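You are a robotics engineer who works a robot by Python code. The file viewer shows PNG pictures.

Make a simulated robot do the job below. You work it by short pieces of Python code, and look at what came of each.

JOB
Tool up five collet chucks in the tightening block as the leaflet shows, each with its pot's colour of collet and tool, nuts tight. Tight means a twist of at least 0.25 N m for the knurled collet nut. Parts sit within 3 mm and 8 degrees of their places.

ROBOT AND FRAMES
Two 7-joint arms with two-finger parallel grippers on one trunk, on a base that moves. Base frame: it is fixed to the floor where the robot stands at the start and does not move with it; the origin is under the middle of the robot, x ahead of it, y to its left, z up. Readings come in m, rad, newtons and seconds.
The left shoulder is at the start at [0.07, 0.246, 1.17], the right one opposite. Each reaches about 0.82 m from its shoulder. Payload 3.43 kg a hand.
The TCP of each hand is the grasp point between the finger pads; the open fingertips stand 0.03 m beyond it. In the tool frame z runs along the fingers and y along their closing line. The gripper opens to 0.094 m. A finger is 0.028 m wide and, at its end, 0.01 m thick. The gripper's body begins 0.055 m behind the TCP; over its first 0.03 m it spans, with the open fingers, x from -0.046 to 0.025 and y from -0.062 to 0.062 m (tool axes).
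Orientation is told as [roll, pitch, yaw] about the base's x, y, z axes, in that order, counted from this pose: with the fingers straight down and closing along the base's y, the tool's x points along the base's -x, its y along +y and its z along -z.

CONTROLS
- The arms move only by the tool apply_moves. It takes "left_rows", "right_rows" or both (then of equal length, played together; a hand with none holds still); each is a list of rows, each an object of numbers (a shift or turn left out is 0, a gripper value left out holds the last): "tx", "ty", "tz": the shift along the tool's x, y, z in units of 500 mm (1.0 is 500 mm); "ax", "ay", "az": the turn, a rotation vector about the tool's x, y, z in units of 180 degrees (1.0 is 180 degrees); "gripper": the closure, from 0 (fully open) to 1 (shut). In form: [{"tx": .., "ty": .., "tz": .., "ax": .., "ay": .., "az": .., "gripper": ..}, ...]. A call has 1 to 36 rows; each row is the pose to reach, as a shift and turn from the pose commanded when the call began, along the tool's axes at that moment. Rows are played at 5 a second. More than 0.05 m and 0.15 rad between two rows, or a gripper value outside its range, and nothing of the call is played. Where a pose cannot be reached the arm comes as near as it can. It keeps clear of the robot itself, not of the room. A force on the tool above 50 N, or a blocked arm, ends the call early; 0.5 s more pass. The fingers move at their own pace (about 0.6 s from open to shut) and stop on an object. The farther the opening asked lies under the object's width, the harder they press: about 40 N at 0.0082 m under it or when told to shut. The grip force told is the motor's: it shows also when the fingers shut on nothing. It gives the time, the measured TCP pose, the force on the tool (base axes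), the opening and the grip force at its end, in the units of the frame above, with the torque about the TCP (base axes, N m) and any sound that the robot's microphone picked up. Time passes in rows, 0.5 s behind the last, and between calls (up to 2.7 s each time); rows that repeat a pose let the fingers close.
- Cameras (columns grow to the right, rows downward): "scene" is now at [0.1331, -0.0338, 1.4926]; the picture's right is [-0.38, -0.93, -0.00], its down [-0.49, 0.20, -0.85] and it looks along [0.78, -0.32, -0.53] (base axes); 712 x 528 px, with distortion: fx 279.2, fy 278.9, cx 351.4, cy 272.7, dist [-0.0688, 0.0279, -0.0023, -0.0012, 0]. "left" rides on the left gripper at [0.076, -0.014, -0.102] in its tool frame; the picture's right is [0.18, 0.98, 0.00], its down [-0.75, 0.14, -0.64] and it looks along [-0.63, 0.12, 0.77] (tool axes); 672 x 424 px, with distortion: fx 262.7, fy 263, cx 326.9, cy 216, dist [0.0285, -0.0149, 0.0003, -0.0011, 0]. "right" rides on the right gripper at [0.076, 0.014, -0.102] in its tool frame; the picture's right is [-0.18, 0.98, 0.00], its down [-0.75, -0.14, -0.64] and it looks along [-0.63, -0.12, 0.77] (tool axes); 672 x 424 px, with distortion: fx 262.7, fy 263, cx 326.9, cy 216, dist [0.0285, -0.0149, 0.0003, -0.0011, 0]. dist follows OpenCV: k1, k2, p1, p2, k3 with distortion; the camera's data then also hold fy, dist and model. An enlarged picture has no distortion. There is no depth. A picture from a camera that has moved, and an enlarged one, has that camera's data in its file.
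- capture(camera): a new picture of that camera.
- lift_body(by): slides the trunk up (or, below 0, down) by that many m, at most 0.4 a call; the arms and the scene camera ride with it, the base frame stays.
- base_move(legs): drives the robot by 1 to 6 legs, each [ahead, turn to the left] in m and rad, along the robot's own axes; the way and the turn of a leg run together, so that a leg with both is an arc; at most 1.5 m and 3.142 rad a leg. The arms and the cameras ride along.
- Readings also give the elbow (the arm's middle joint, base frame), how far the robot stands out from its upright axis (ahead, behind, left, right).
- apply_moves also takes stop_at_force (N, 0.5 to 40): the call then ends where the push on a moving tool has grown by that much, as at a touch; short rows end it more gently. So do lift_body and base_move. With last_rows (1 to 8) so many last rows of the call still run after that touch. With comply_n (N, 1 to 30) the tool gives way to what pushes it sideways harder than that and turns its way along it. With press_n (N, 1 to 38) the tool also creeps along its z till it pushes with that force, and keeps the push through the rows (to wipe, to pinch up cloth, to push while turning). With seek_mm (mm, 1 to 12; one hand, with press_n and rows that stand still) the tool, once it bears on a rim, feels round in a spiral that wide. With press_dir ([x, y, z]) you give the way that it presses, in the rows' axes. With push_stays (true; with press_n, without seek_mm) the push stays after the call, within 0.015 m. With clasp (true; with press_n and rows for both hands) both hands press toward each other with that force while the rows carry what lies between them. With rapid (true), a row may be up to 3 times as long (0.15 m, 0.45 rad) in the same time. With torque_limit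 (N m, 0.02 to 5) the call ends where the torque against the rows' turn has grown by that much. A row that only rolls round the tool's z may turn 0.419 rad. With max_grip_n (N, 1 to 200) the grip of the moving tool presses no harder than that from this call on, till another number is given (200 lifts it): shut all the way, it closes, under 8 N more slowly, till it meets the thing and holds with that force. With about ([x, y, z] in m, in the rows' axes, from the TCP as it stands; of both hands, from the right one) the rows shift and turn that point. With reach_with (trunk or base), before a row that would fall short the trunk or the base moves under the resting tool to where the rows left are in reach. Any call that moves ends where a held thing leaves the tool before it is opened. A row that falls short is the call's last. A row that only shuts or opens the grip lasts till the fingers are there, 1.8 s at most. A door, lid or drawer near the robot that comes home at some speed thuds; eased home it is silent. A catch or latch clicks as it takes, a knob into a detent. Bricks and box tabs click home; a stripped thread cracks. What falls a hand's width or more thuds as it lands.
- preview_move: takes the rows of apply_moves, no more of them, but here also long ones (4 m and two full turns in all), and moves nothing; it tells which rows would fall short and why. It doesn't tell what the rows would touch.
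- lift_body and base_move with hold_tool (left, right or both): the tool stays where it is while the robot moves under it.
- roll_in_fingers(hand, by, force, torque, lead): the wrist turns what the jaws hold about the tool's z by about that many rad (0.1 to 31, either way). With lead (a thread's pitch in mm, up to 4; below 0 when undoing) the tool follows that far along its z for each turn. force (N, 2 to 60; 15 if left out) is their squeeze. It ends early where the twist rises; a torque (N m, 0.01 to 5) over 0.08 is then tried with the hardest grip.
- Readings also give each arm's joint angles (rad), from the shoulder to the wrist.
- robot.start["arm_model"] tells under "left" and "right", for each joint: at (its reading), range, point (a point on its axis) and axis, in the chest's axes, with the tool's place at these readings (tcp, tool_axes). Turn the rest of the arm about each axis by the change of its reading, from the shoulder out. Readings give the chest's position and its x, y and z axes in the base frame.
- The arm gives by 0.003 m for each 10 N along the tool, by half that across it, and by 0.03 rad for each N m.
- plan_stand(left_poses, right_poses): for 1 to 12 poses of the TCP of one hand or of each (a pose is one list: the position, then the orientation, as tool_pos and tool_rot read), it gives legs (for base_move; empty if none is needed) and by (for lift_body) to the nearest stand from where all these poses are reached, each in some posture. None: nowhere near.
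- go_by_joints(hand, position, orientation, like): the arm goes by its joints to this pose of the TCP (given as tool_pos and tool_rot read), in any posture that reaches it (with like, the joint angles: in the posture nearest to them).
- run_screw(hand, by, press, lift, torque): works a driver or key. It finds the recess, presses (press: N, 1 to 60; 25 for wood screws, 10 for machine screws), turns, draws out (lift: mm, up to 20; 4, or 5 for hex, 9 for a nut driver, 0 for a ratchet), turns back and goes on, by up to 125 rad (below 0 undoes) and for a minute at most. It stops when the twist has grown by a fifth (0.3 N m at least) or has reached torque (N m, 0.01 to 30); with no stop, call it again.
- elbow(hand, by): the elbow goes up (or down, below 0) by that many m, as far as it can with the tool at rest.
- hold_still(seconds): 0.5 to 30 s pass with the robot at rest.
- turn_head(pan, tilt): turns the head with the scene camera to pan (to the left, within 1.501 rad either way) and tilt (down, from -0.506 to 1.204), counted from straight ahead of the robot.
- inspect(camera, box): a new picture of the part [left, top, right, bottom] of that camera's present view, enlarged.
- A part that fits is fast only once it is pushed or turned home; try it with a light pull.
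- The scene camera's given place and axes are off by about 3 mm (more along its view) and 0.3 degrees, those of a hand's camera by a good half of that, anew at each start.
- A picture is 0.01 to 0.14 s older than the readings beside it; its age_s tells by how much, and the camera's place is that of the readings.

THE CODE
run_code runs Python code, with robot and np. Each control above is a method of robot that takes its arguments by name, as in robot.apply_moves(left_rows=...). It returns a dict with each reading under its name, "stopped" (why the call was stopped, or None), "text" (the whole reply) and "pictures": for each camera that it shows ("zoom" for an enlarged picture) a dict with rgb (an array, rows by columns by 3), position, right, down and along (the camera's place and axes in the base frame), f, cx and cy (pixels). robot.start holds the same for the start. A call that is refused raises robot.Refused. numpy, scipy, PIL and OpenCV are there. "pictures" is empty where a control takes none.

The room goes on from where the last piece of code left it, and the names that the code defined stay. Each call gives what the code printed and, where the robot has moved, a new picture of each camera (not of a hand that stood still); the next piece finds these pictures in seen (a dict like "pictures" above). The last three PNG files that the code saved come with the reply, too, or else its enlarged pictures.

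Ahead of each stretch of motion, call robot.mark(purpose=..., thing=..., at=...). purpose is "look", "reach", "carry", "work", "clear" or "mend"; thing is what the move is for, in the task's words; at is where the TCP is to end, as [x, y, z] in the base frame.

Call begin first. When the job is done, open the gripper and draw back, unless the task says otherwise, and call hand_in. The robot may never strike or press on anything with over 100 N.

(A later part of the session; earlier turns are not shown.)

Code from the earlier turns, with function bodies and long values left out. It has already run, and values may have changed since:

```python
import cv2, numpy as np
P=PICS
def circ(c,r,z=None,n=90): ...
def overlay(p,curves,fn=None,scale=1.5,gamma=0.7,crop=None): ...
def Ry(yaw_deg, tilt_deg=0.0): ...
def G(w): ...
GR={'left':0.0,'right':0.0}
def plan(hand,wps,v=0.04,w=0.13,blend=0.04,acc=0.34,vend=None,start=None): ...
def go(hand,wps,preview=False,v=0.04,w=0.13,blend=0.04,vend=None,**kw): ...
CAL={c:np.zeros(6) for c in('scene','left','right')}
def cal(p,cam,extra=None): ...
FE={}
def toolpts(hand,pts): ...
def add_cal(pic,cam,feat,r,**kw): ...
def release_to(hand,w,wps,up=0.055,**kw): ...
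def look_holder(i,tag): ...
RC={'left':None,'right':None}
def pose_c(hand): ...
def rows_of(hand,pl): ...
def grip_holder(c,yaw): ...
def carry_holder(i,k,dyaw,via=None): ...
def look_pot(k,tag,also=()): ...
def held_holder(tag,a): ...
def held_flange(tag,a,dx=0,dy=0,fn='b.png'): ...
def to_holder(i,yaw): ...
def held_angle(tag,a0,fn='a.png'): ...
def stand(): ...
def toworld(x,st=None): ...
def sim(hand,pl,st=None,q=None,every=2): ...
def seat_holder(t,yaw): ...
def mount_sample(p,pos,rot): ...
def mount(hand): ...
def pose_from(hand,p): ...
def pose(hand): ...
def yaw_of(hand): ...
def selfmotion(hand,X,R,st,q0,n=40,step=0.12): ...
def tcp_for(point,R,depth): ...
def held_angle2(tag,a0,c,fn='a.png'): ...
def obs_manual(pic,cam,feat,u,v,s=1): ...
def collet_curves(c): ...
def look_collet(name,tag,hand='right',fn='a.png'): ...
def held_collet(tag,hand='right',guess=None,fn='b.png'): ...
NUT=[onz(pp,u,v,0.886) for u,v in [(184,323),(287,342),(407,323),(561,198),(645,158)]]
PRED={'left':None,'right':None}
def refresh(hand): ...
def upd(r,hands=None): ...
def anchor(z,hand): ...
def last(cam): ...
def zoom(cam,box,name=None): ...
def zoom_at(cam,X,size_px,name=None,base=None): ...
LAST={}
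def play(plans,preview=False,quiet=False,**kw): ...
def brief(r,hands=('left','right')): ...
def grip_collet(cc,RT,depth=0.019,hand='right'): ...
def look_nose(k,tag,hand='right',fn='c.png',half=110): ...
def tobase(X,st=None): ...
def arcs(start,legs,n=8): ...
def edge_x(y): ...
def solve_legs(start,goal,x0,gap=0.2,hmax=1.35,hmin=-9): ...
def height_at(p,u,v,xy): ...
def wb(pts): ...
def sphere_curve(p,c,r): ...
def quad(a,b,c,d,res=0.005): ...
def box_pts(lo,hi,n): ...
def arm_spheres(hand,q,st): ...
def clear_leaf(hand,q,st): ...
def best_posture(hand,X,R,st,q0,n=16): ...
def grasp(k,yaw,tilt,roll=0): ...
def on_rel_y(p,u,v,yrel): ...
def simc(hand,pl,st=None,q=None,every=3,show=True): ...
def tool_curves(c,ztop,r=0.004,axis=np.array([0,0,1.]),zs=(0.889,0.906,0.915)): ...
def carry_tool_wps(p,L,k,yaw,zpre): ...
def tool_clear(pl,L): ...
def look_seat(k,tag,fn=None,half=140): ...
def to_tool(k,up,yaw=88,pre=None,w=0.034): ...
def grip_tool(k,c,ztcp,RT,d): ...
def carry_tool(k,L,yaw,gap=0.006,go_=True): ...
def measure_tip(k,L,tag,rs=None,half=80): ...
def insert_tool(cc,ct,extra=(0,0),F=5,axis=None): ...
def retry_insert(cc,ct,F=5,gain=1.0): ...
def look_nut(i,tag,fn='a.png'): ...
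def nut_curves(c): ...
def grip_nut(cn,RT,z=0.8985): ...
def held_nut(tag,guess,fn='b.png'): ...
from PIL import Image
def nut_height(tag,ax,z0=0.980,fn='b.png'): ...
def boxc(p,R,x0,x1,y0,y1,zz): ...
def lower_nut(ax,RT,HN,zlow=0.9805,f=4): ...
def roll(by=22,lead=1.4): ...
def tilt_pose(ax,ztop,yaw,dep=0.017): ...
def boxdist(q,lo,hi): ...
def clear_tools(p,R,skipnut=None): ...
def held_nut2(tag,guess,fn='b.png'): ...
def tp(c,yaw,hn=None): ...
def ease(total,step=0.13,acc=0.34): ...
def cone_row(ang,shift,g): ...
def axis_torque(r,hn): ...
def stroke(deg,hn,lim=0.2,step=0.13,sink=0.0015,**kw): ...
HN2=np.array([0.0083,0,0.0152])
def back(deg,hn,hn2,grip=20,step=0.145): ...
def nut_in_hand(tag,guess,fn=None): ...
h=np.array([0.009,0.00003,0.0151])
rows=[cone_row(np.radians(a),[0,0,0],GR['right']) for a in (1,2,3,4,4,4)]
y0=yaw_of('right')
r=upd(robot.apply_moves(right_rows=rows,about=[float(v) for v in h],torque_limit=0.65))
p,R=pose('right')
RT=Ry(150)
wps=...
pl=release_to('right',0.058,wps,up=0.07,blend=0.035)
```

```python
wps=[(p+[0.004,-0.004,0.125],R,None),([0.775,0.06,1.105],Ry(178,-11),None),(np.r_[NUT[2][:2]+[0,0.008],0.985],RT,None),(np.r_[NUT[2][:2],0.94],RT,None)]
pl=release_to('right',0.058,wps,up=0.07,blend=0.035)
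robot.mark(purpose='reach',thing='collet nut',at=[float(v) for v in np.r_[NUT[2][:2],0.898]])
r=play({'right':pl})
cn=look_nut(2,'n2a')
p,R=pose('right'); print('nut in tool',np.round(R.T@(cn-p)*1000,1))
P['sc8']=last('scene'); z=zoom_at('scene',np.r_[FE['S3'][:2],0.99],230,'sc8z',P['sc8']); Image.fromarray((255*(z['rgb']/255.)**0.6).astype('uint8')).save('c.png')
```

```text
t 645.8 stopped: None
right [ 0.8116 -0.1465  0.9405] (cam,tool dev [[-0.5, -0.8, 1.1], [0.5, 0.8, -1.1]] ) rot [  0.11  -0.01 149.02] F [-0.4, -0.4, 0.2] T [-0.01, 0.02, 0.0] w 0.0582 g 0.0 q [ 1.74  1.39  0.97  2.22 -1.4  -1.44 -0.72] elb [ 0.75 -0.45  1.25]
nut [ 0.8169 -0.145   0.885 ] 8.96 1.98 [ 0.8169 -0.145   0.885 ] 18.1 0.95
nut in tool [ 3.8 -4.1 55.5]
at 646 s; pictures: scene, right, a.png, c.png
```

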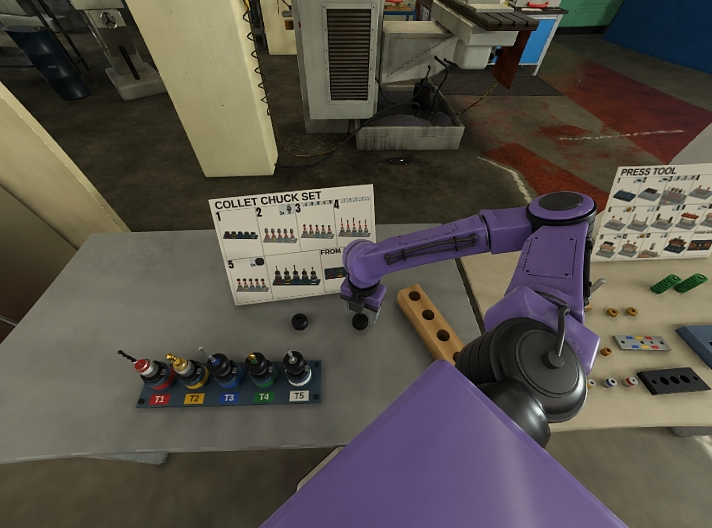

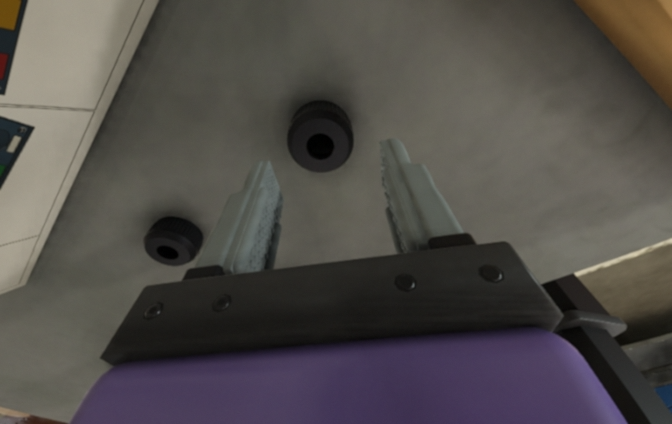

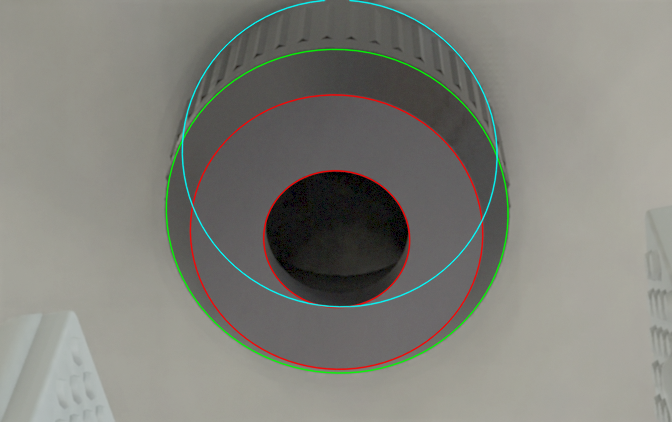

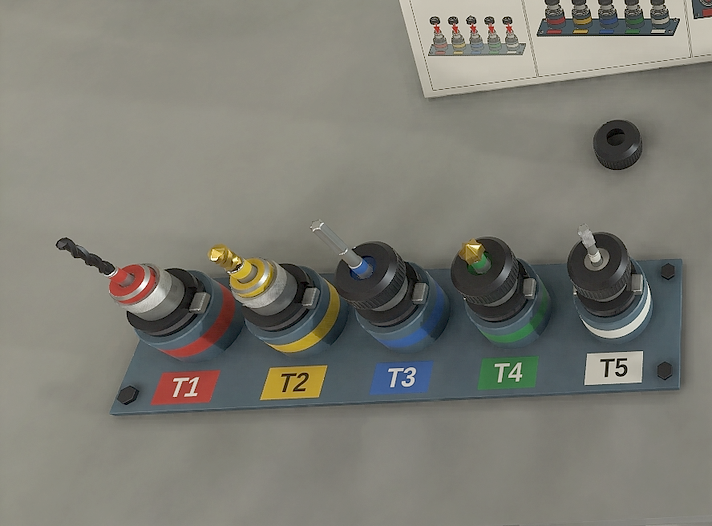

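```python
RC['right']=None
HN=grip_nut(cn,RT,z=0.8975); print(HN)
HN=held_nut('n2b',HN,'b.png')
p,R=pose('right')
ax2=np.array(FE['S2'][:2])
X=np.r_[ax2-(RT@HN)[:2],1.068]
wps=[(p+[0,0,0.05],RT,None),([0.80,0.06,1.04],RT,None),([0.765,0.235,1.09],RT,None),(np.r_[X[:2]+[0.015,0.0],1.088],RT,None),(X,RT,None)]
pl=plan('right',wps,blend=0.05)
simc('right',pl,every=2); play({'right':pl},preview=True);
for X_,R_,g in pl: print(np.round(X_,3),{k:float(v) for k,v in clear_tools(X_,R_).items()})
```

```text
t 647.9 stopped: None
right [ 0.8163 -0.1459  0.8966] (cam,tool dev [[-1.5, -0.3, -1.0], [0.9, -0.6, -0.0]] ) rot [  0.19   0.03 150.21] F [-0.1, 0.7, 0.3] T [0.0, -0.03, -0.01] w 0.0403 g 23.9 q [ 1.63  1.32  0.96  2.14 -1.51 -1.31 -0.77] elb [ 0.77 -0.44  1.24]
[ 0.0001 -0.001   0.0116]
held nut [-0.31  0.07 11.64] 9.0 [-0.28  0.06 11.64] 18.21
0 [ 0.816 -0.146  0.903] err 0.0001 q [ 1.64  1.34  0.97  2.15 -1.49 -1.33 -0.77] elbow [ 0.761 -0.439  1.246] clear 0.079
2 [ 0.815 -0.134  0.95 ] err 0.0000 q [ 1.74  1.36  1.02  2.22 -1.36 -1.47 -0.71] elbow [ 0.758 -0.444  1.255] clear 0.100
4 [ 0.81  -0.065  0.983] err 0.0000 q [ 1.79  1.12  1.08  2.14 -1.21 -1.51 -0.57] elbow [ 0.794 -0.385  1.274] clear 0.118
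6 [0.804 0.004 1.015] err 0.0000 q [ 1.82  0.88  1.15  2.01 -1.07 -1.54 -0.48] elbow [ 0.813 -0.319  1.294] clear 0.135
8 [0.796 0.075 1.043] err 0.0000 q [ 1.84  0.64  1.2   1.82 -0.94 -1.58 -0.43] elbow [ 0.815 -0.251  1.311] clear 0.153
10 [0.783 0.147 1.065] err 0.0000 q [ 1.83  0.4   1.25  1.58 -0.84 -1.62 -0.42] elbow [ 0.802 -0.182  1.318] clear 0.172
12 [0.767 0.219 1.085] err 0.0000 q [ 1.81  0.15  1.29  1.27 -0.75 -1.7  -0.43] elbow [ 0.772 -0.114  1.318] clear 0.194
14 [0.714 0.26  1.086] err 0.0000 q [ 1.81 -0.03  1.3   1.16 -0.72 -1.71 -0.36] elbow [ 0.741 -0.072  1.316] clear 0.238
16 [0.697 0.262 1.068] err 0.0000 q [ 1.79 -0.05  1.29  1.19 -0.75 -1.66 -0.34] elbow [ 0.738 -0.067  1.31 ] clear 0.244
min clear 0.079
17 rows; every row is in reach
[ 0.816 -0.146  0.903] {1: 404.0, 2: 325.7, 3: 250.0, 4: 179.4, 5: 121.6}
[ 0.816 -0.146  0.923] {1: 404.9, 2: 326.9, 3: 251.6, 4: 181.5, 5: 124.6}
[ 0.815 -0.134  0.95 ] {1: 393.9, 2: 316.9, 3: 243.1, 4: 175.9, 5: 125.1}
[ 0.813 -0.1    0.968] {1: 362.2, 2: 286.3, 3: 214.7, 4: 152.9, 5: 111.8}
[ 0.81  -0.065  0.983] {1: 330.8, 2: 256.7, 3: 188.6, 4: 135.0, 5: 98.4}
[ 0.807 -0.03   0.999] {1: 301.0, 2: 229.5, 3: 163.7, 4: 120.6, 5: 83.8}
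[0.804 0.004 1.015] {1: 273.3, 2: 205.7, 3: 139.5, 4: 108.9, 5: 71.4}
[0.801 0.039 1.03 ] {1: 245.7, 2: 181.9, 3: 118.7, 4: 96.8, 5: 66.8}
[0.796 0.075 1.043] {1: 214.5, 2: 159.0, 3: 102.2, 4: 78.4, 5: 71.6}
[0.79  0.111 1.055] {1: 184.1, 2: 134.4, 3: 87.3, 4: 63.7, 5: 88.1}
[0.783 0.147 1.065] {1: 156.2, 2: 112.1, 3: 77.2, 4: 59.3, 5: 112.9}
[0.775 0.183 1.075] {1: 133.4, 2: 92.5, 3: 52.7, 4: 74.7, 5: 141.8}
[0.767 0.219 1.085] {1: 107.5, 2: 77.0, 3: 37.5, 4: 100.9, 5: 170.9}
[0.742 0.246 1.089] {1: 71.3, 2: 51.0, 3: 34.8, 4: 113.8, 5: 188.4}
[0.714 0.26  1.086] {1: 43.4, 2: 38.7, 3: 33.1, 4: 117.9, 5: 194.7}
[0.701 0.262 1.073] {1: 35.2, 2: 31.2, 3: 32.7, 4: 114.7, 5: 190.8}
[0.697 0.262 1.068] {1: 34.4, 2: 29.4, 3: 31.1, 4: 113.4, 5: 189.0}
at 648 s; pictures: scene, right, b.png
```

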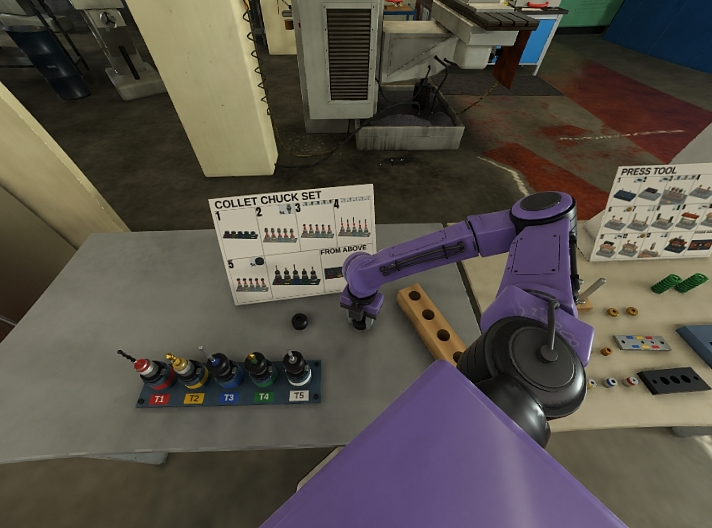

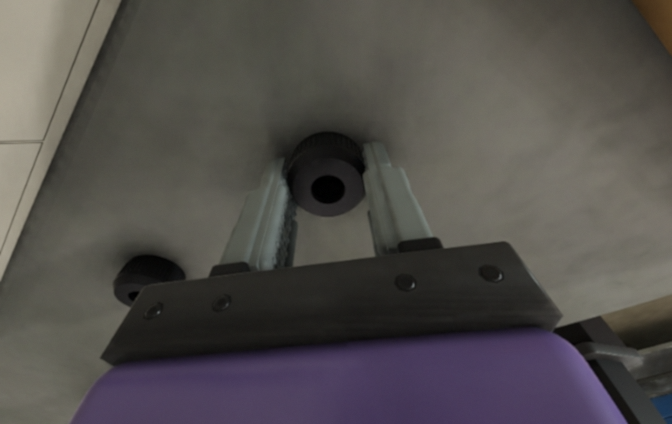

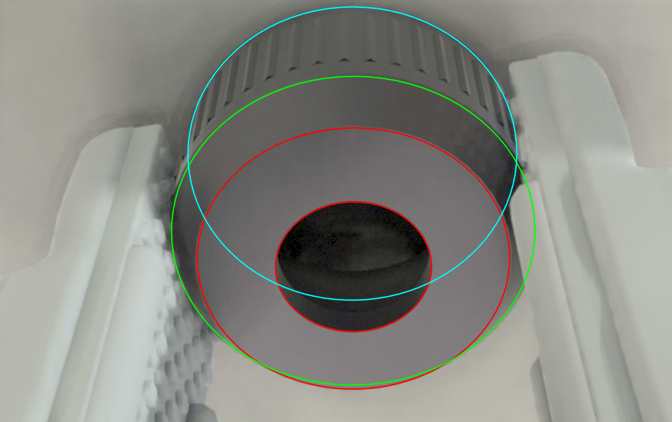

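```python
robot.mark(purpose='carry',thing='collet nut',at=[float(v) for v in np.r_[X[:2],0.995]])
r=play({'right':pl})
HN=held_nut('n2c',HN,'b.png')
p,R=pose('right')
z=zoom_at('right',np.r_[ax2,0.99],130,'n2cz',P['n2c'])
cc=look_seat(2,'n2cz','a.png',half=80)
print('nut top',p+R@HN,'bottom',p+R@(HN+[0,0,0.024]))
```

```text
t 651.9 stopped: None
right [0.6987 0.2606 1.0677] (cam,tool dev [[0.1, -0.5, -0.2], [0.4, 0.0, 0.1]] ) rot [  0.03   0.03 150.13] F [-0.5, 0.2, -0.8] T [0.05, -0.06, -0.02] w 0.0403 g 24.2 q [ 1.78 -0.05  1.29  1.18 -0.77 -1.66 -0.34] elb [ 0.74 -0.07  1.31]
held nut [-0.16  0.09 11.64] 9.06 [-0.21  0.07 11.64] 18.19
S2 [0.6977 0.2628 0.9759] d [0.83 0.7 ] 11.1 1.88
nut top [0.6986 0.2606 1.056 ] bottom [0.6986 0.2605 1.032 ]
at 652 s; pictures: scene, right, b.png, a.png
```

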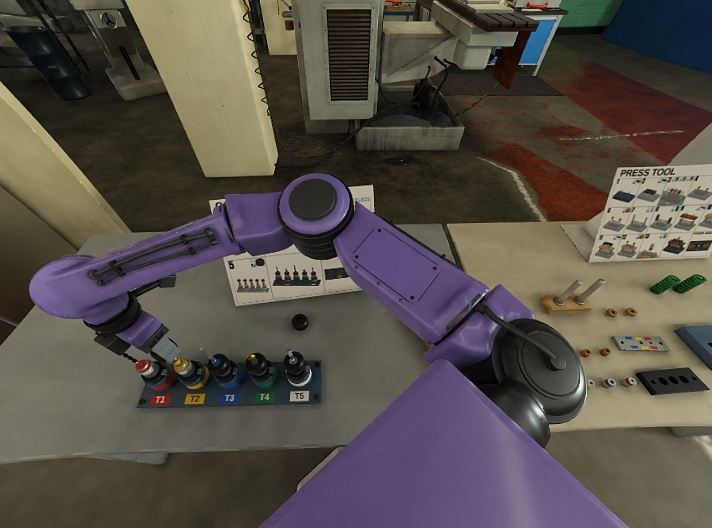

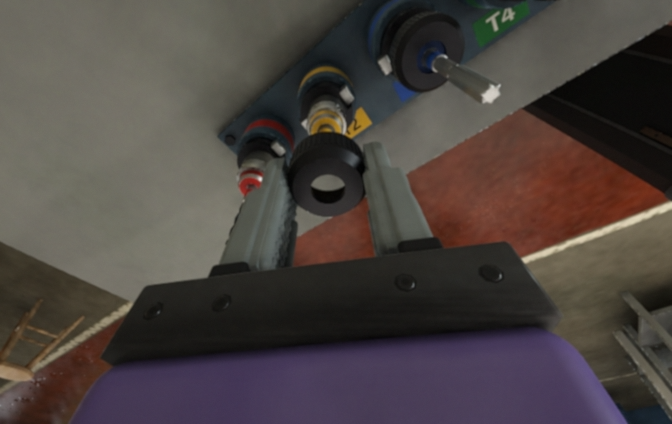

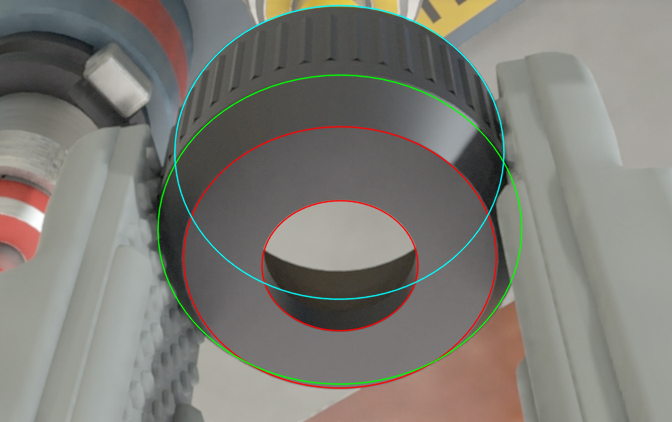

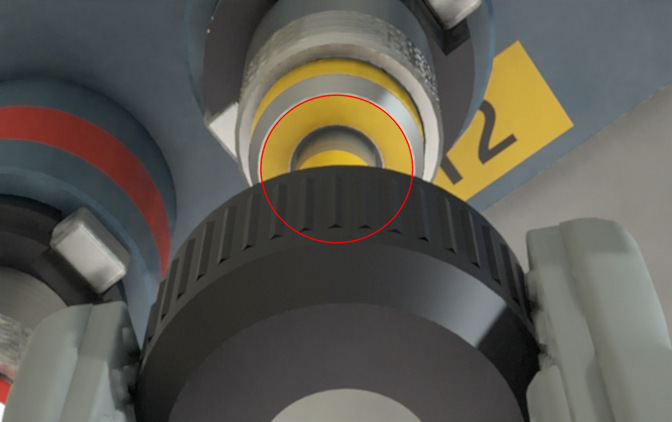

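```python
r=lower_nut(cc,RT,HN)
HN2_=held_nut('n2d',HN,'b.png')
```

```text
t 656.7 stopped: stopped in row 21 (right hand): the force on the tool changed by as much as was asked; the commanded pose now lies on the row's line, as far along as the tool got
right [0.6968 0.2633 0.9951] (cam,tool dev [[0.3, -0.2, 0.0], [-0.3, 0.2, -0.0]] ) rot [  0.12   0.05 150.14] F [-0.9, -0.5, -1.6] T [-0.06, -0.01, 0.02] w 0.0403 g 24.0 q [ 1.66 -0.1   1.22  1.13 -0.89 -1.53 -0.4 ] elb [ 0.73 -0.06  1.27]
nut top [0.6967 0.2633 0.9835]
held nut [-0.17  0.07 11.64] 9.01 [-0.22  0.07 11.64] 18.2
at 657 s; pictures: scene, right, b.png
```

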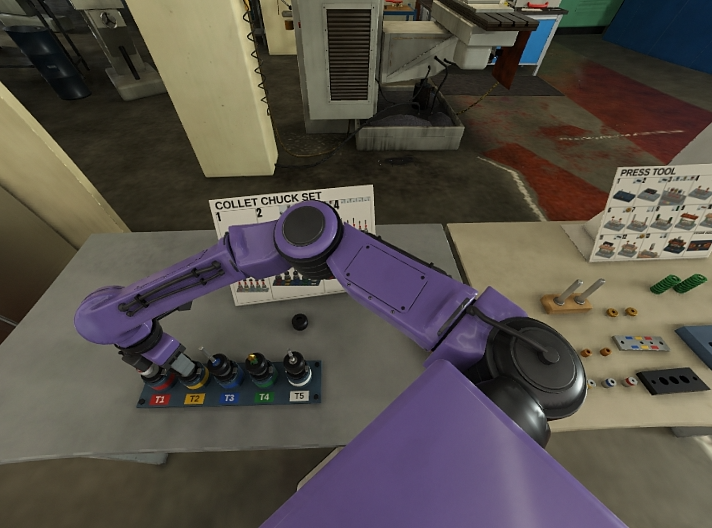

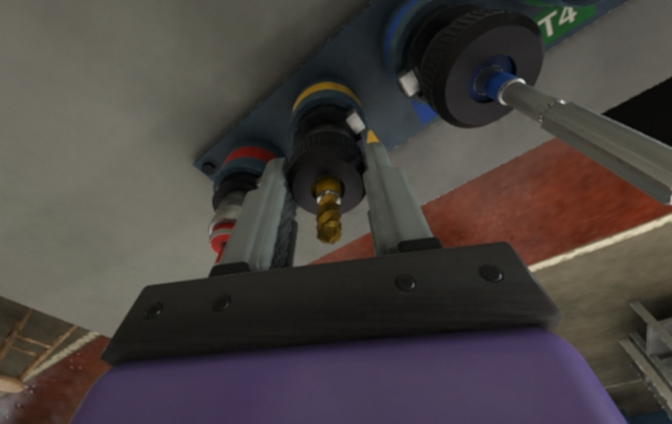

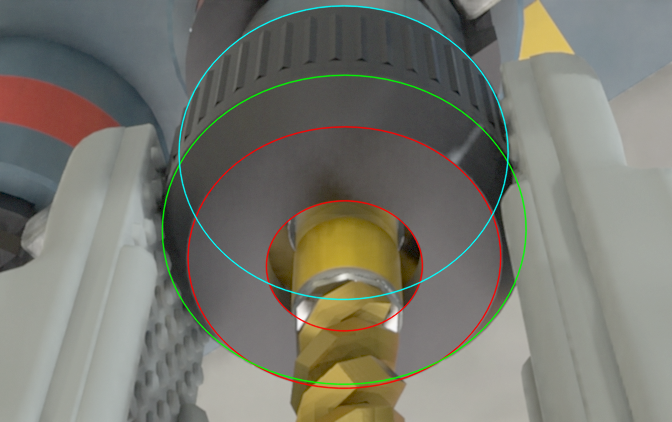

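```python
robot.mark(purpose='work',thing='collet nut',at=[0.697,0.263,0.991])
r=roll(lead=1.0)
c3=nut_height('n2e',np.array([0.697,0.263]),0.981)
```

```text
t 720.0 stopped: None
right [0.6969 0.2643 0.9895] (cam,tool dev [[0.1, -0.3, 0.2], [-0.1, 0.3, -0.2]] ) rot [ 0.09  0.16 62.29] F [0.0, 0.1, -0.1] T [-0.02, 0.0, -0.01] w 0.0612 g 0.1 q [ 1.91 -0.25  0.84  1.13 -0.48 -1.25  0.9 ] elb [ 0.7  -0.04  1.33]
  | fingers rolled: 14.12
  | strokes: 10
nut top by size [0.6968 0.2638 0.9797] in tool [ 0.43 -0.2   9.8 ] score 1.42
at 720 s; pictures: scene, right, b.png
```

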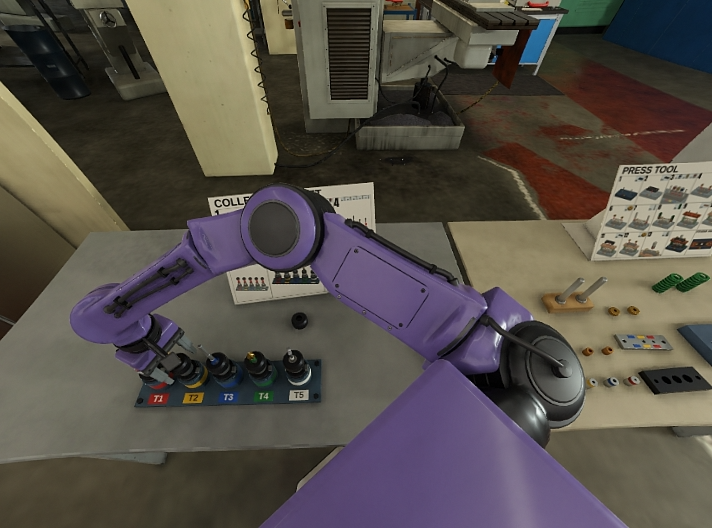

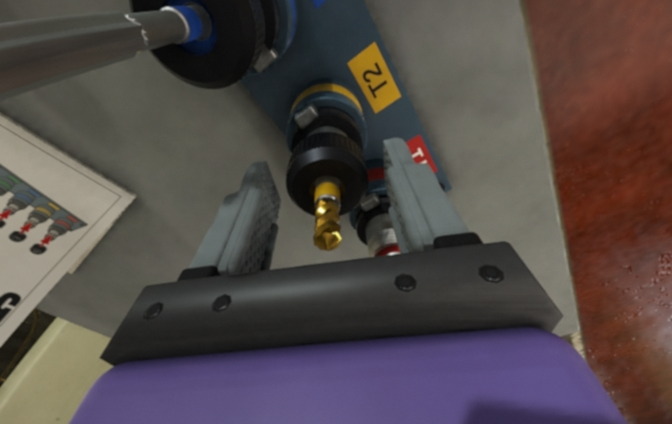

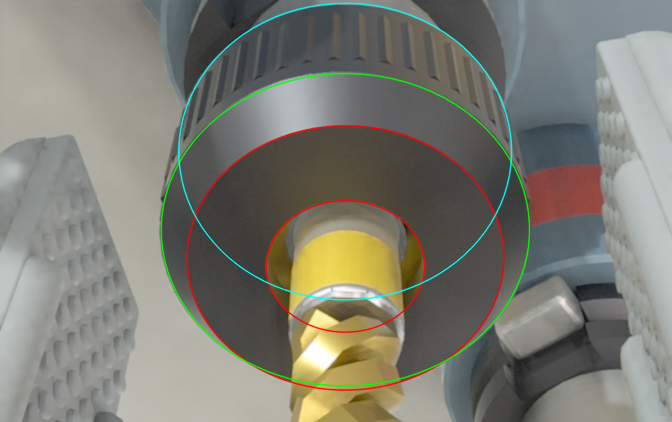

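```python
r=roll(by=12,lead=1.0)
c3=nut_height('n2f',np.array([0.697,0.263]),0.980)
```

```text
t 758.5 stopped: the twist at the wrist rose to the torque asked for
right [0.6969 0.263  0.9885] (cam,tool dev [[0.3, 0.3, -0.1], [-0.3, -0.3, 0.1]] ) rot [ -0.04  -0.6  169.71] F [0.4, -0.6, -0.1] T [0.04, 0.0, 0.01] w 0.0619 g 0.1 q [ 1.77 -0.14  1.07  1.14 -0.73 -1.41 -0.83] elb [ 0.72 -0.05  1.29]
  | fingers rolled: 5.009
  | strokes: 4
  | stopped: the twist at the wrist rose to the torque asked for
nut top by size [0.6975 0.2627 0.9794] in tool [0.71 0.15 9.03] score 1.3
at 759 s; pictures: scene, right, b.png
```

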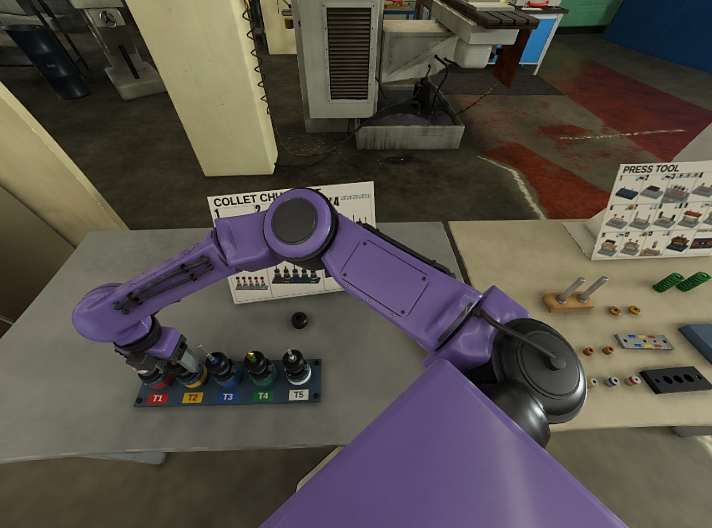

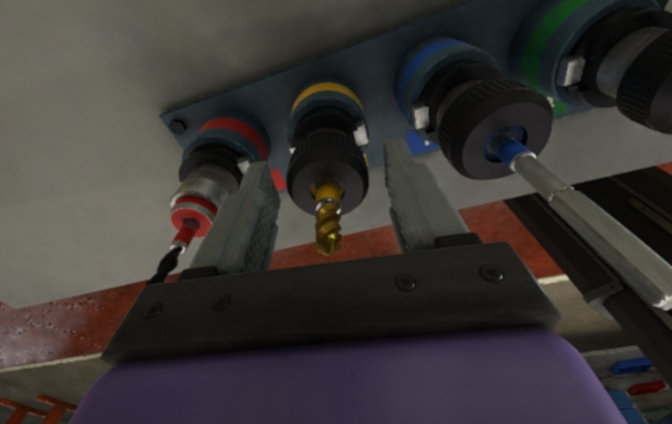

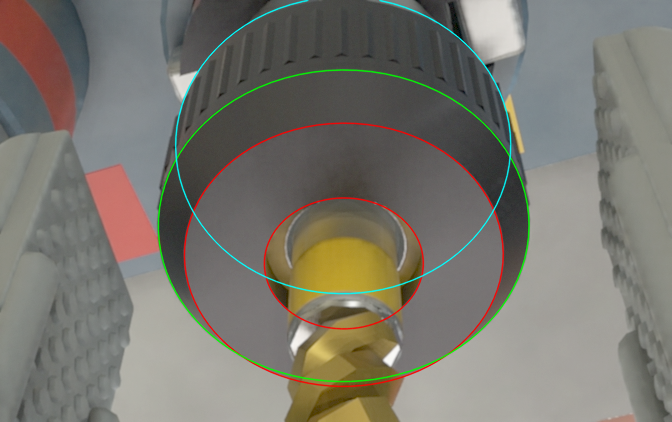

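```python
def base_ring(c,r=0.28,z=0.2): return circ(np.r_[c,z],r)
b0=np.array([0.3316,-0.1012]); b1=b0+0.07*np.array([np.cos(.6),np.sin(.6)])
overlay(P['sc1'],[base_ring(b0,z=0.0),(base_ring(b1,z=0.0),(0,255,0))],'a.png',gamma=0.5,scale=1.5)
overlay(P['room1'],[base_ring(b0,z=0.0),(base_ring(b1,z=0.0),(0,255,0))],'b.png',gamma=0.5,scale=1.5)
overlay(P['n2e'],[base_ring(b0,z=0.0),(base_ring(b1,z=0.0),(0,255,0))],'c.png',gamma=0.5,scale=1.5)
p,R=pose('right'); print(robot.plan_stand(right_poses=[[0.7015,0.3441,0.995,0,0,2.6],[0.7015,0.3441,1.10,0,0,2.6],[0.7015,0.3441,0.995,0,0,0.5],[0.8326,0.0178,0.90,0,0,2.6]])['text'])
```

```text
legs: [[0.0, 1.107], [0.1677, 0.0], [0.0, -1.107]]
by: 0.0
at 759 s; pictures: scene, a.png, b.png, c.png
```

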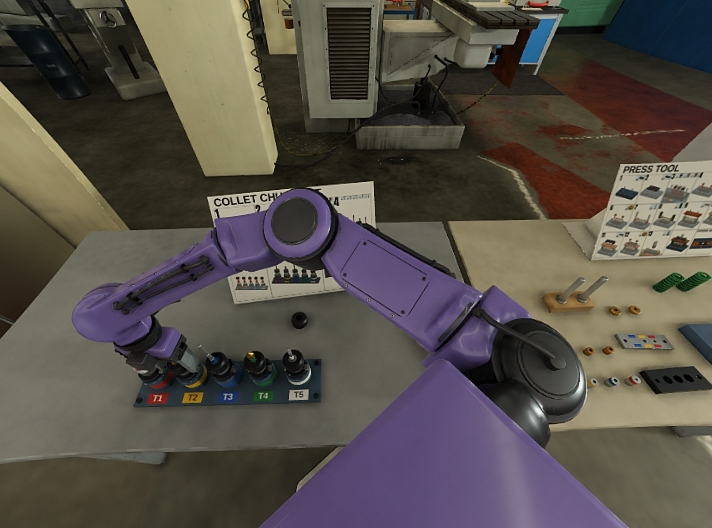

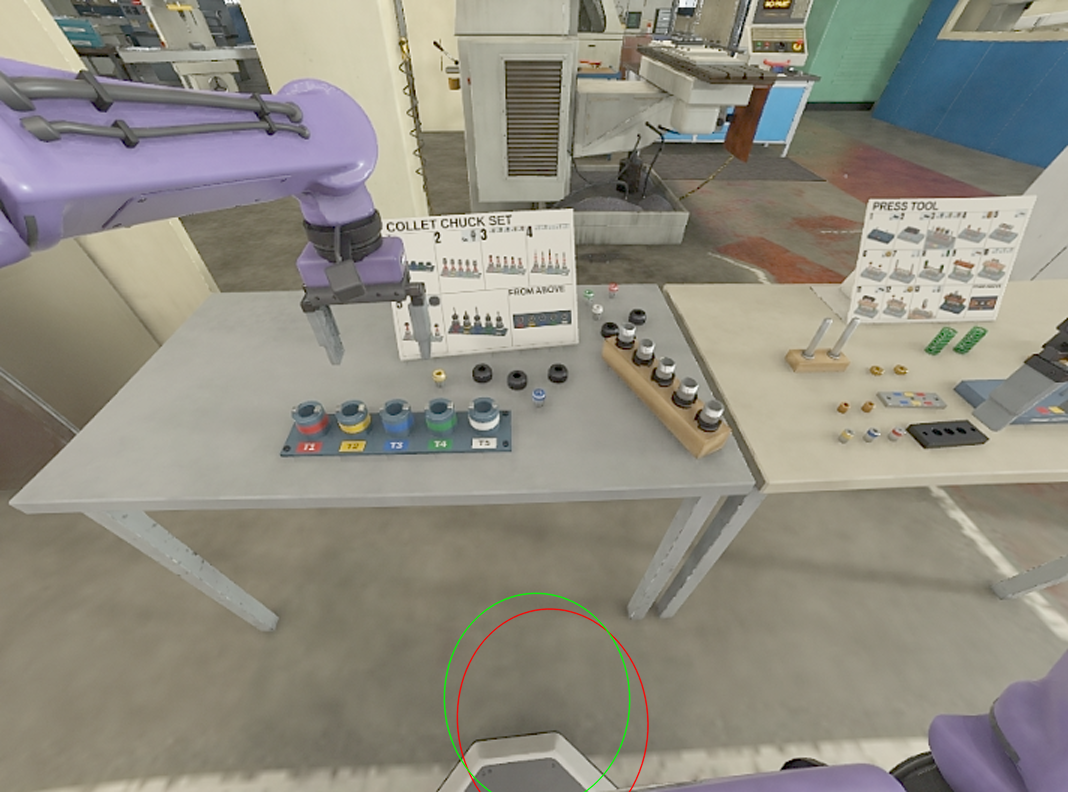

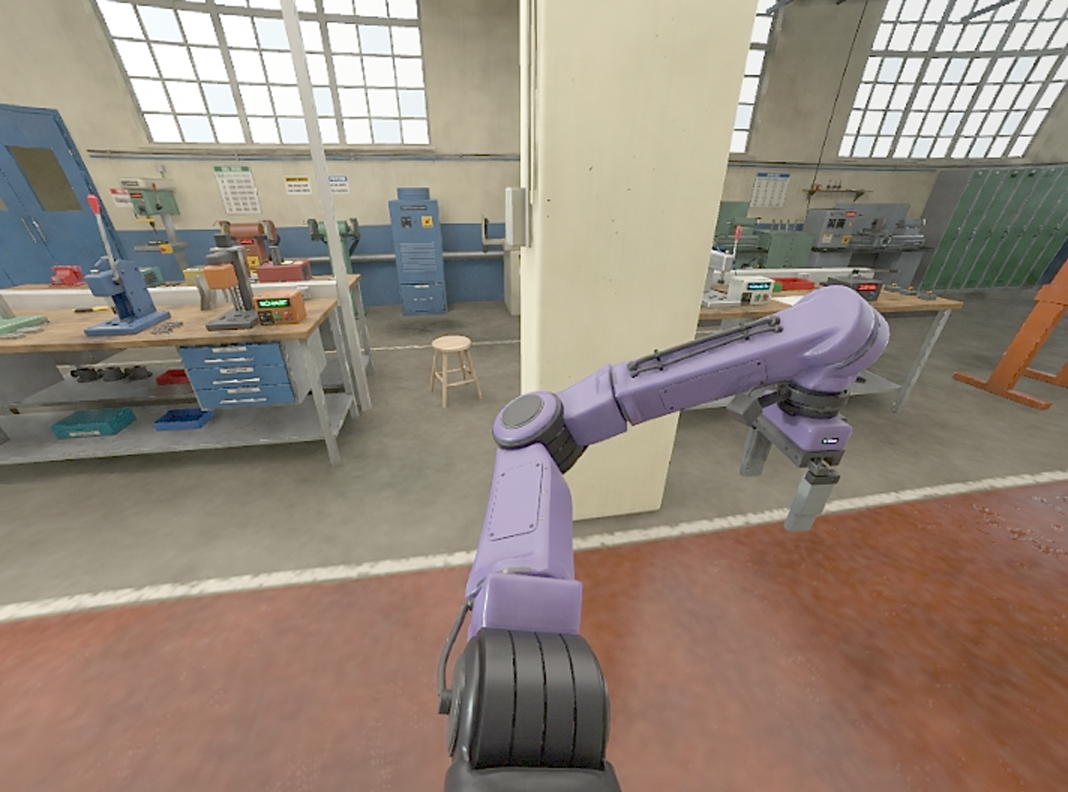

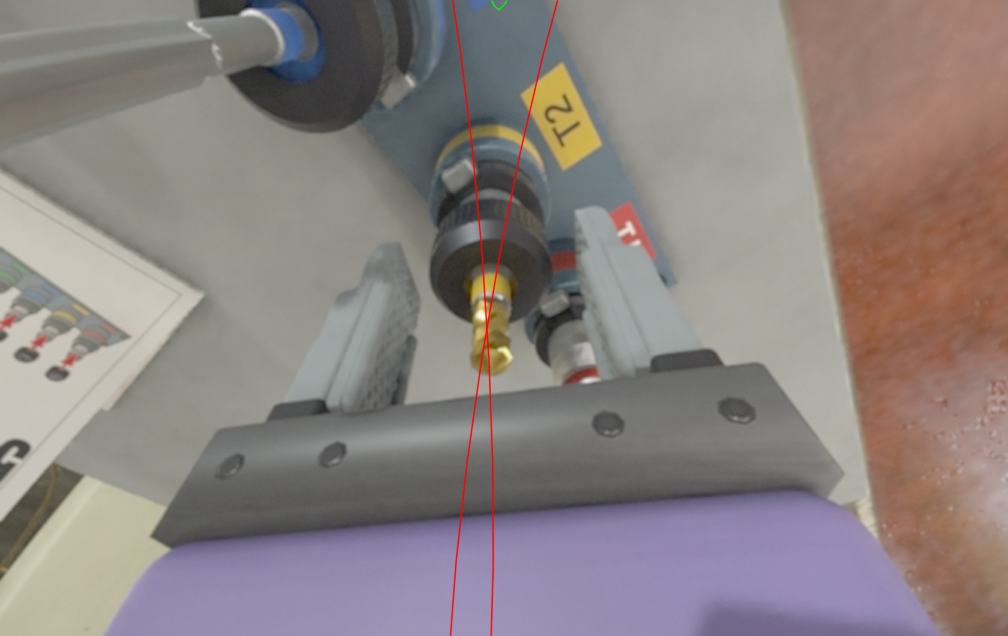

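```python
p,R=pose('right'); RC['right']=None; RT=Ry(180)
wps=[(p+[0.004,0,0.05],Ry(170),G(0.060)),([0.795,0.235,1.055],Ry(172),None),(np.r_[NUT[0][:2]+[0,0.008],0.985],RT,None),(np.r_[NUT[0][:2],0.94],RT,G(0.058))]
pl=plan('right',wps,blend=0.04)
simc('right',pl,every=2); play({'right':pl},preview=True)
for X_,R_,g in pl: print(np.round(X_,3),{k:float(v) for k,v in clear_tools(X_,R_,skipnut=2).items()})
print(simc('right',[(np.r_[NUT[0][:2],0.90],RT,0)]))
```

```text
0 [0.697 0.263 0.996] err 0.0001 q [ 1.79 -0.13  1.07  1.15 -0.72 -1.41 -0.82] elbow [ 0.726 -0.053  1.296] clear 0.203
2 [0.718 0.258 1.041] err 0.0000 q [ 1.86 -0.07  1.11  1.17 -0.66 -1.5  -0.84] elbow [ 0.733 -0.066  1.318] clear 0.208
4 [0.789 0.227 1.05 ] err 0.0000 q [ 1.85  0.07  1.11  1.17 -0.67 -1.54 -0.99] elbow [ 0.76  -0.098  1.318] clear 0.149
6 [0.809 0.155 1.028] err 0.0000 q [ 1.89  0.32  1.06  1.47 -0.79 -1.44 -1.04] elbow [ 0.793 -0.163  1.325] clear 0.123
8 [0.823 0.081 1.004] err 0.0000 q [ 1.91  0.55  0.99  1.71 -0.93 -1.36 -1.1 ] elbow [ 0.81  -0.229  1.322] clear 0.103
10 [0.833 0.023 0.967] err 0.0000 q [ 1.89  0.72  0.93  1.84 -1.08 -1.3  -1.17] elbow [ 0.815 -0.278  1.306] clear 0.079
12 [0.833 0.018 0.94 ] err 0.0001 q [ 1.83  0.72  0.91  1.83 -1.14 -1.24 -1.18] elbow [ 0.818 -0.275  1.293] clear 0.066
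min clear 0.066
13 rows; every row is in reach
[0.697 0.263 0.996] {1: 15.1, 2: 22.0, 3: 16.5, 4: 94.2, 5: 175.6}
[0.699 0.263 1.016] {1: 16.4, 2: 21.7, 3: 18.7, 4: 99.2, 5: 178.8}
[0.718 0.258 1.041] {1: 33.4, 2: 23.5, 3: 27.1, 4: 102.3, 5: 181.7}
[0.755 0.247 1.048] {1: 62.0, 2: 46.1, 3: 42.0, 4: 103.6, 5: 179.4}
[0.789 0.227 1.05 ] {1: 89.4, 2: 76.9, 3: 62.0, 4: 106.1, 5: 173.3}
[0.803 0.192 1.041] {1: 114.2, 2: 95.0, 3: 70.6, 4: 93.6, 5: 147.2}
[0.809 0.155 1.028] {1: 142.6, 2: 100.6, 3: 74.3, 4: 86.0, 5: 118.2}
[0.816 0.118 1.016] {1: 175.6, 2: 117.5, 3: 79.0, 4: 91.7, 5: 97.8}
[0.823 0.081 1.004] {1: 208.1, 2: 143.8, 3: 89.8, 4: 92.7, 5: 91.7}
[0.829 0.044 0.991] {1: 239.3, 2: 175.2, 3: 113.1, 4: 94.1, 5: 97.3}
[0.833 0.023 0.967] {1: 255.0, 2: 193.7, 3: 120.7, 4: 89.7, 5: 93.0}
[0.833 0.019 0.947] {1: 256.0, 2: 197.1, 3: 117.8, 4: 82.5, 5: 85.6}
[0.833 0.018 0.94 ] {1: 256.7, 2: 198.2, 3: 117.5, 4: 81.0, 5: 84.0}
0 [0.833 0.018 0.9  ] err 0.0000 q [ 1.8   0.64  0.82  1.77 -1.19 -1.1  -1.22] elbow [ 0.819 -0.255  1.286] clear 0.045
min clear 0.045
[ 1.801   0.6427  0.8178  1.7693 -1.1897 -1.0991 -1.2163]
at 759 s; pictures: scene
```

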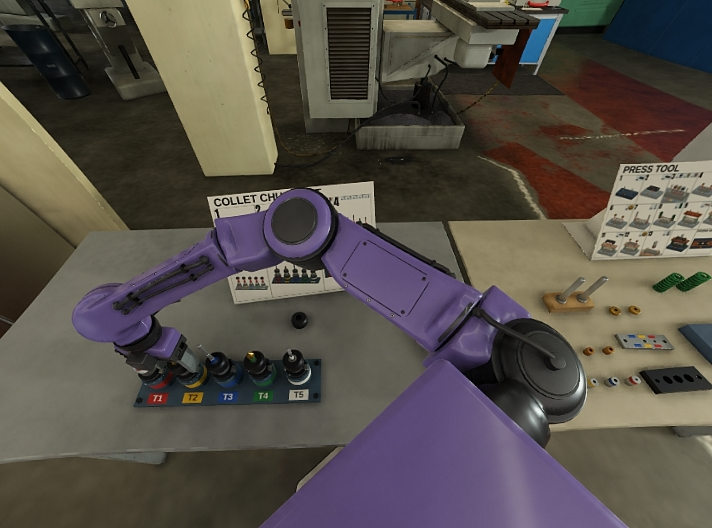

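```python
RT=Ry(200)
wps=[(p+[0.004,0,0.05],Ry(170),G(0.060)),([0.795,0.235,1.055],Ry(176),None),(np.r_[NUT[0][:2]+[0,0.008],0.985],RT,None),(np.r_[NUT[0][:2],0.94],RT,G(0.058))]
robot.mark(purpose='reach',thing='collet nut',at=[float(v) for v in np.r_[NUT[0][:2],0.90]])
r=go('right',wps,blend=0.04)
cn=look_nut(0,'n1a')
p,R=pose('right'); print('nut in tool',np.round(R.T@(cn-p)*1000,1))
P['sc9']=last('scene'); z=zoom_at('scene',np.r_[FE['S1'][:2],1.0],110,'sc9z',P['sc9']); zc=cal(z,'scene') if 'scene' in CAL else z
overlay(zc,[circ(np.r_[FE['S1'][:2],1.045],0.003),(circ(FE['S1'],0.0112),(0,255,0))],'c.png',gamma=0.6,scale=1)
```

```text
t 761.8 stopped: None
right [0.8324 0.0181 0.9401] (cam,tool dev [[-0.0, -0.3, 0.6], [-0.0, 0.5, -0.6]] ) rot [   0.15    0.09 -159.76] F [-0.4, 0.1, 0.2] T [-0.02, -0.02, 0.01] w 0.0583 g 0.1 q [ 1.77  0.74  1.    1.82 -1.17 -1.31 -1.5 ] elb [ 0.82 -0.28  1.28]
nut [0.8318 0.0179 0.885 ] 8.94 2.07 [0.8318 0.0179 0.885 ] 18.08 1.05
nut in tool [-0.7 -0.1 55.1]
at 762 s; pictures: scene, right, a.png, c.png
```

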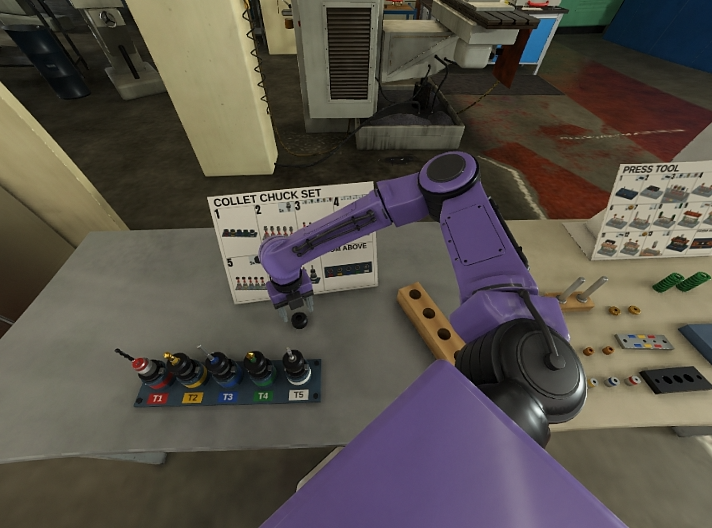

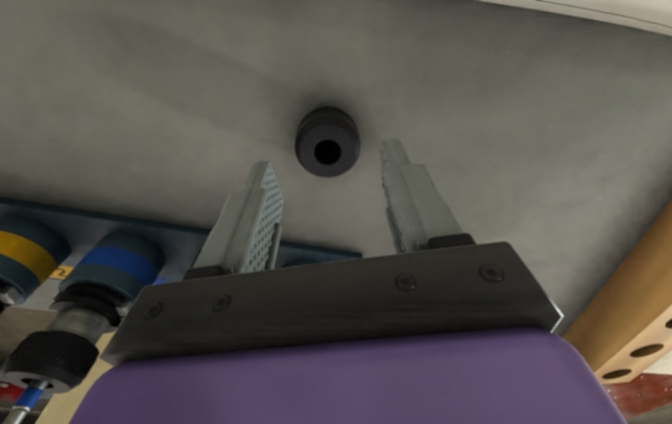

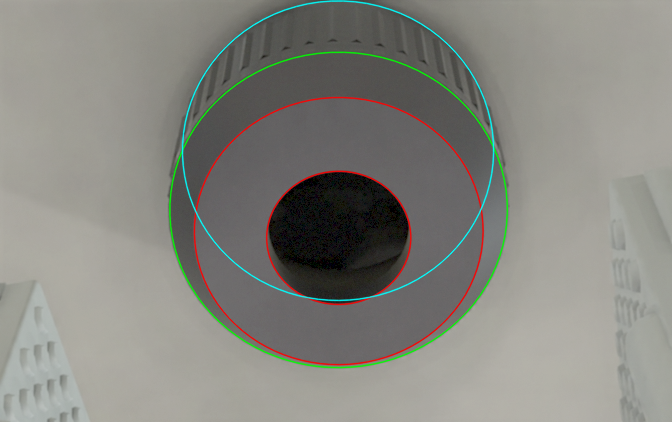

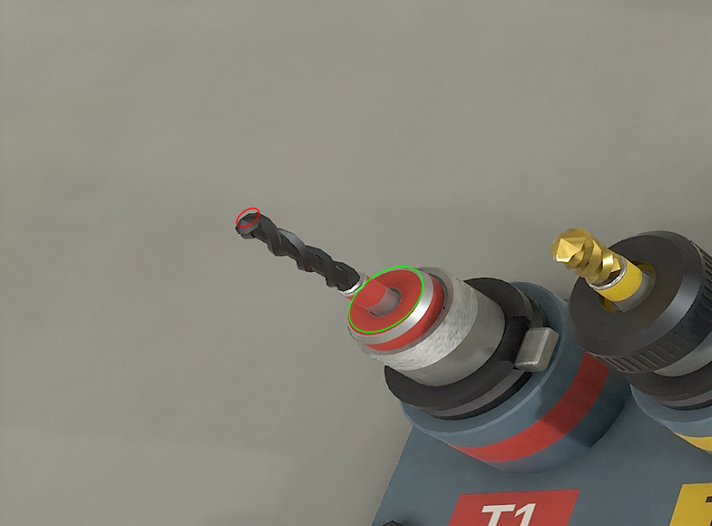

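```python
HN=grip_nut(cn,RT,z=0.9005); print(HN)
HN=held_nut('n1b',HN,'b.png')
p,R=pose('right')
ax1=np.array(FE['S1'][:2]); D=0.07*np.array([np.cos(.6),np.sin(.6)]); Y1=230; RT=Ry(Y1)
X=np.r_[ax1-D-(RT@HN)[:2],1.112]
wps=[(p+[0,0,0.05],Ry(200),None),([0.79,0.17,1.085],Ry(212),None),([0.73,0.26,1.118],Ry(222),None),(X,RT,None)]
pl=plan('right',wps,blend=0.05)
simc('right',pl,every=2); play({'right':pl},preview=True);
for X_,R_,g in pl: print(np.round(X_,3),{k:float(v) for k,v in clear_tools(X_,R_).items()})
```

```text
t 764.1 stopped: None
right [0.8315 0.0181 0.9003] (cam,tool dev [[-0.6, -0.3, -0.8], [0.2, 0.5, 0.5]] ) rot [   0.15    0.02 -159.67] F [-0.2, -0.9, 0.2] T [-0.07, -0.04, -0.03] w 0.042 g 23.1 q [ 1.65  0.71  1.    1.76 -1.26 -1.24 -1.52] elb [ 0.82 -0.27  1.26]
[0.0002 0.0003 0.0153]
held nut [ 0.75  0.19 15.3 ] 8.93 [ 0.78  0.19 15.3 ] 18.06
0 [0.832 0.018 0.907] err 0.0001 q [ 1.67  0.72  1.    1.77 -1.25 -1.25 -1.51] elbow [ 0.82  -0.274  1.261] clear 0.044
2 [0.829 0.027 0.956] err 0.0000 q [ 1.77  0.74  1.03  1.82 -1.14 -1.35 -1.49] elbow [ 0.818 -0.279  1.284] clear 0.070
4 [0.814 0.082 1.007] err 0.0000 q [ 1.82  0.58  1.11  1.73 -0.98 -1.45 -1.5 ] elbow [ 0.814 -0.236  1.306] clear 0.106
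6 [0.799 0.138 1.056] err 0.0000 q [ 1.87  0.41  1.18  1.57 -0.83 -1.56 -1.53] elbow [ 0.802 -0.189  1.324] clear 0.142
8 [0.771 0.198 1.095] err 0.0000 q [ 1.88  0.21  1.25  1.37 -0.71 -1.67 -1.58] elbow [ 0.777 -0.134  1.334] clear 0.183
10 [0.726 0.256 1.114] err 0.0000 q [ 1.87 -0.02  1.3   1.14 -0.64 -1.75 -1.64] elbow [ 0.74  -0.079  1.331] clear 0.242
12 [0.667 0.292 1.114] err 0.0000 q [ 1.85 -0.2   1.33  1.01 -0.63 -1.78 -1.66] elbow [ 0.702 -0.041  1.324] clear 0.298
14 [0.643 0.304 1.112] err 0.0001 q [ 1.84 -0.27  1.34  0.96 -0.62 -1.79 -1.68] elbow [ 0.686 -0.028  1.32 ] clear 0.319
min clear 0.044
15 rows; every row is in reach
[0.832 0.018 0.907] {1: 267.2, 2: 191.9, 3: 119.6, 4: 66.5, 5: 65.2}
[0.832 0.018 0.926] {1: 267.3, 2: 191.9, 3: 119.6, 4: 66.6, 5: 71.6}
[0.829 0.027 0.956] {1: 260.2, 2: 185.8, 3: 115.6, 4: 68.6, 5: 80.1}
[0.822 0.054 0.982] {1: 237.9, 2: 167.3, 3: 103.4, 4: 64.2, 5: 90.6}
[0.814 0.082 1.007] {1: 215.6, 2: 144.9, 3: 78.2, 4: 71.2, 5: 101.3}
[0.806 0.11  1.032] {1: 192.1, 2: 122.8, 3: 61.9, 4: 79.2, 5: 116.2}
[0.799 0.138 1.056] {1: 168.6, 2: 104.9, 3: 63.9, 4: 94.3, 5: 134.3}
[0.788 0.167 1.078] {1: 146.5, 2: 85.6, 3: 58.8, 4: 107.3, 5: 152.7}
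[0.771 0.198 1.095] {1: 115.3, 2: 65.2, 3: 57.7, 4: 115.2, 5: 170.6}
[0.751 0.228 1.106] {1: 83.0, 2: 55.9, 3: 66.9, 4: 126.0, 5: 190.1}
[0.726 0.256 1.114] {1: 57.6, 2: 60.8, 3: 64.0, 4: 139.1, 5: 209.5}
[0.695 0.278 1.115] {1: 52.4, 2: 64.2, 3: 64.7, 4: 151.1, 5: 225.6}
[0.667 0.292 1.114] {1: 61.4, 2: 60.6, 3: 73.7, 4: 161.7, 5: 238.0}
[0.649 0.301 1.112] {1: 63.7, 2: 61.7, 3: 84.1, 4: 170.3, 5: 246.2}
[0.643 0.304 1.112] {1: 63.2, 2: 63.4, 3: 88.5, 4: 173.8, 5: 249.1}
at 764 s; pictures: scene, right, b.png
```

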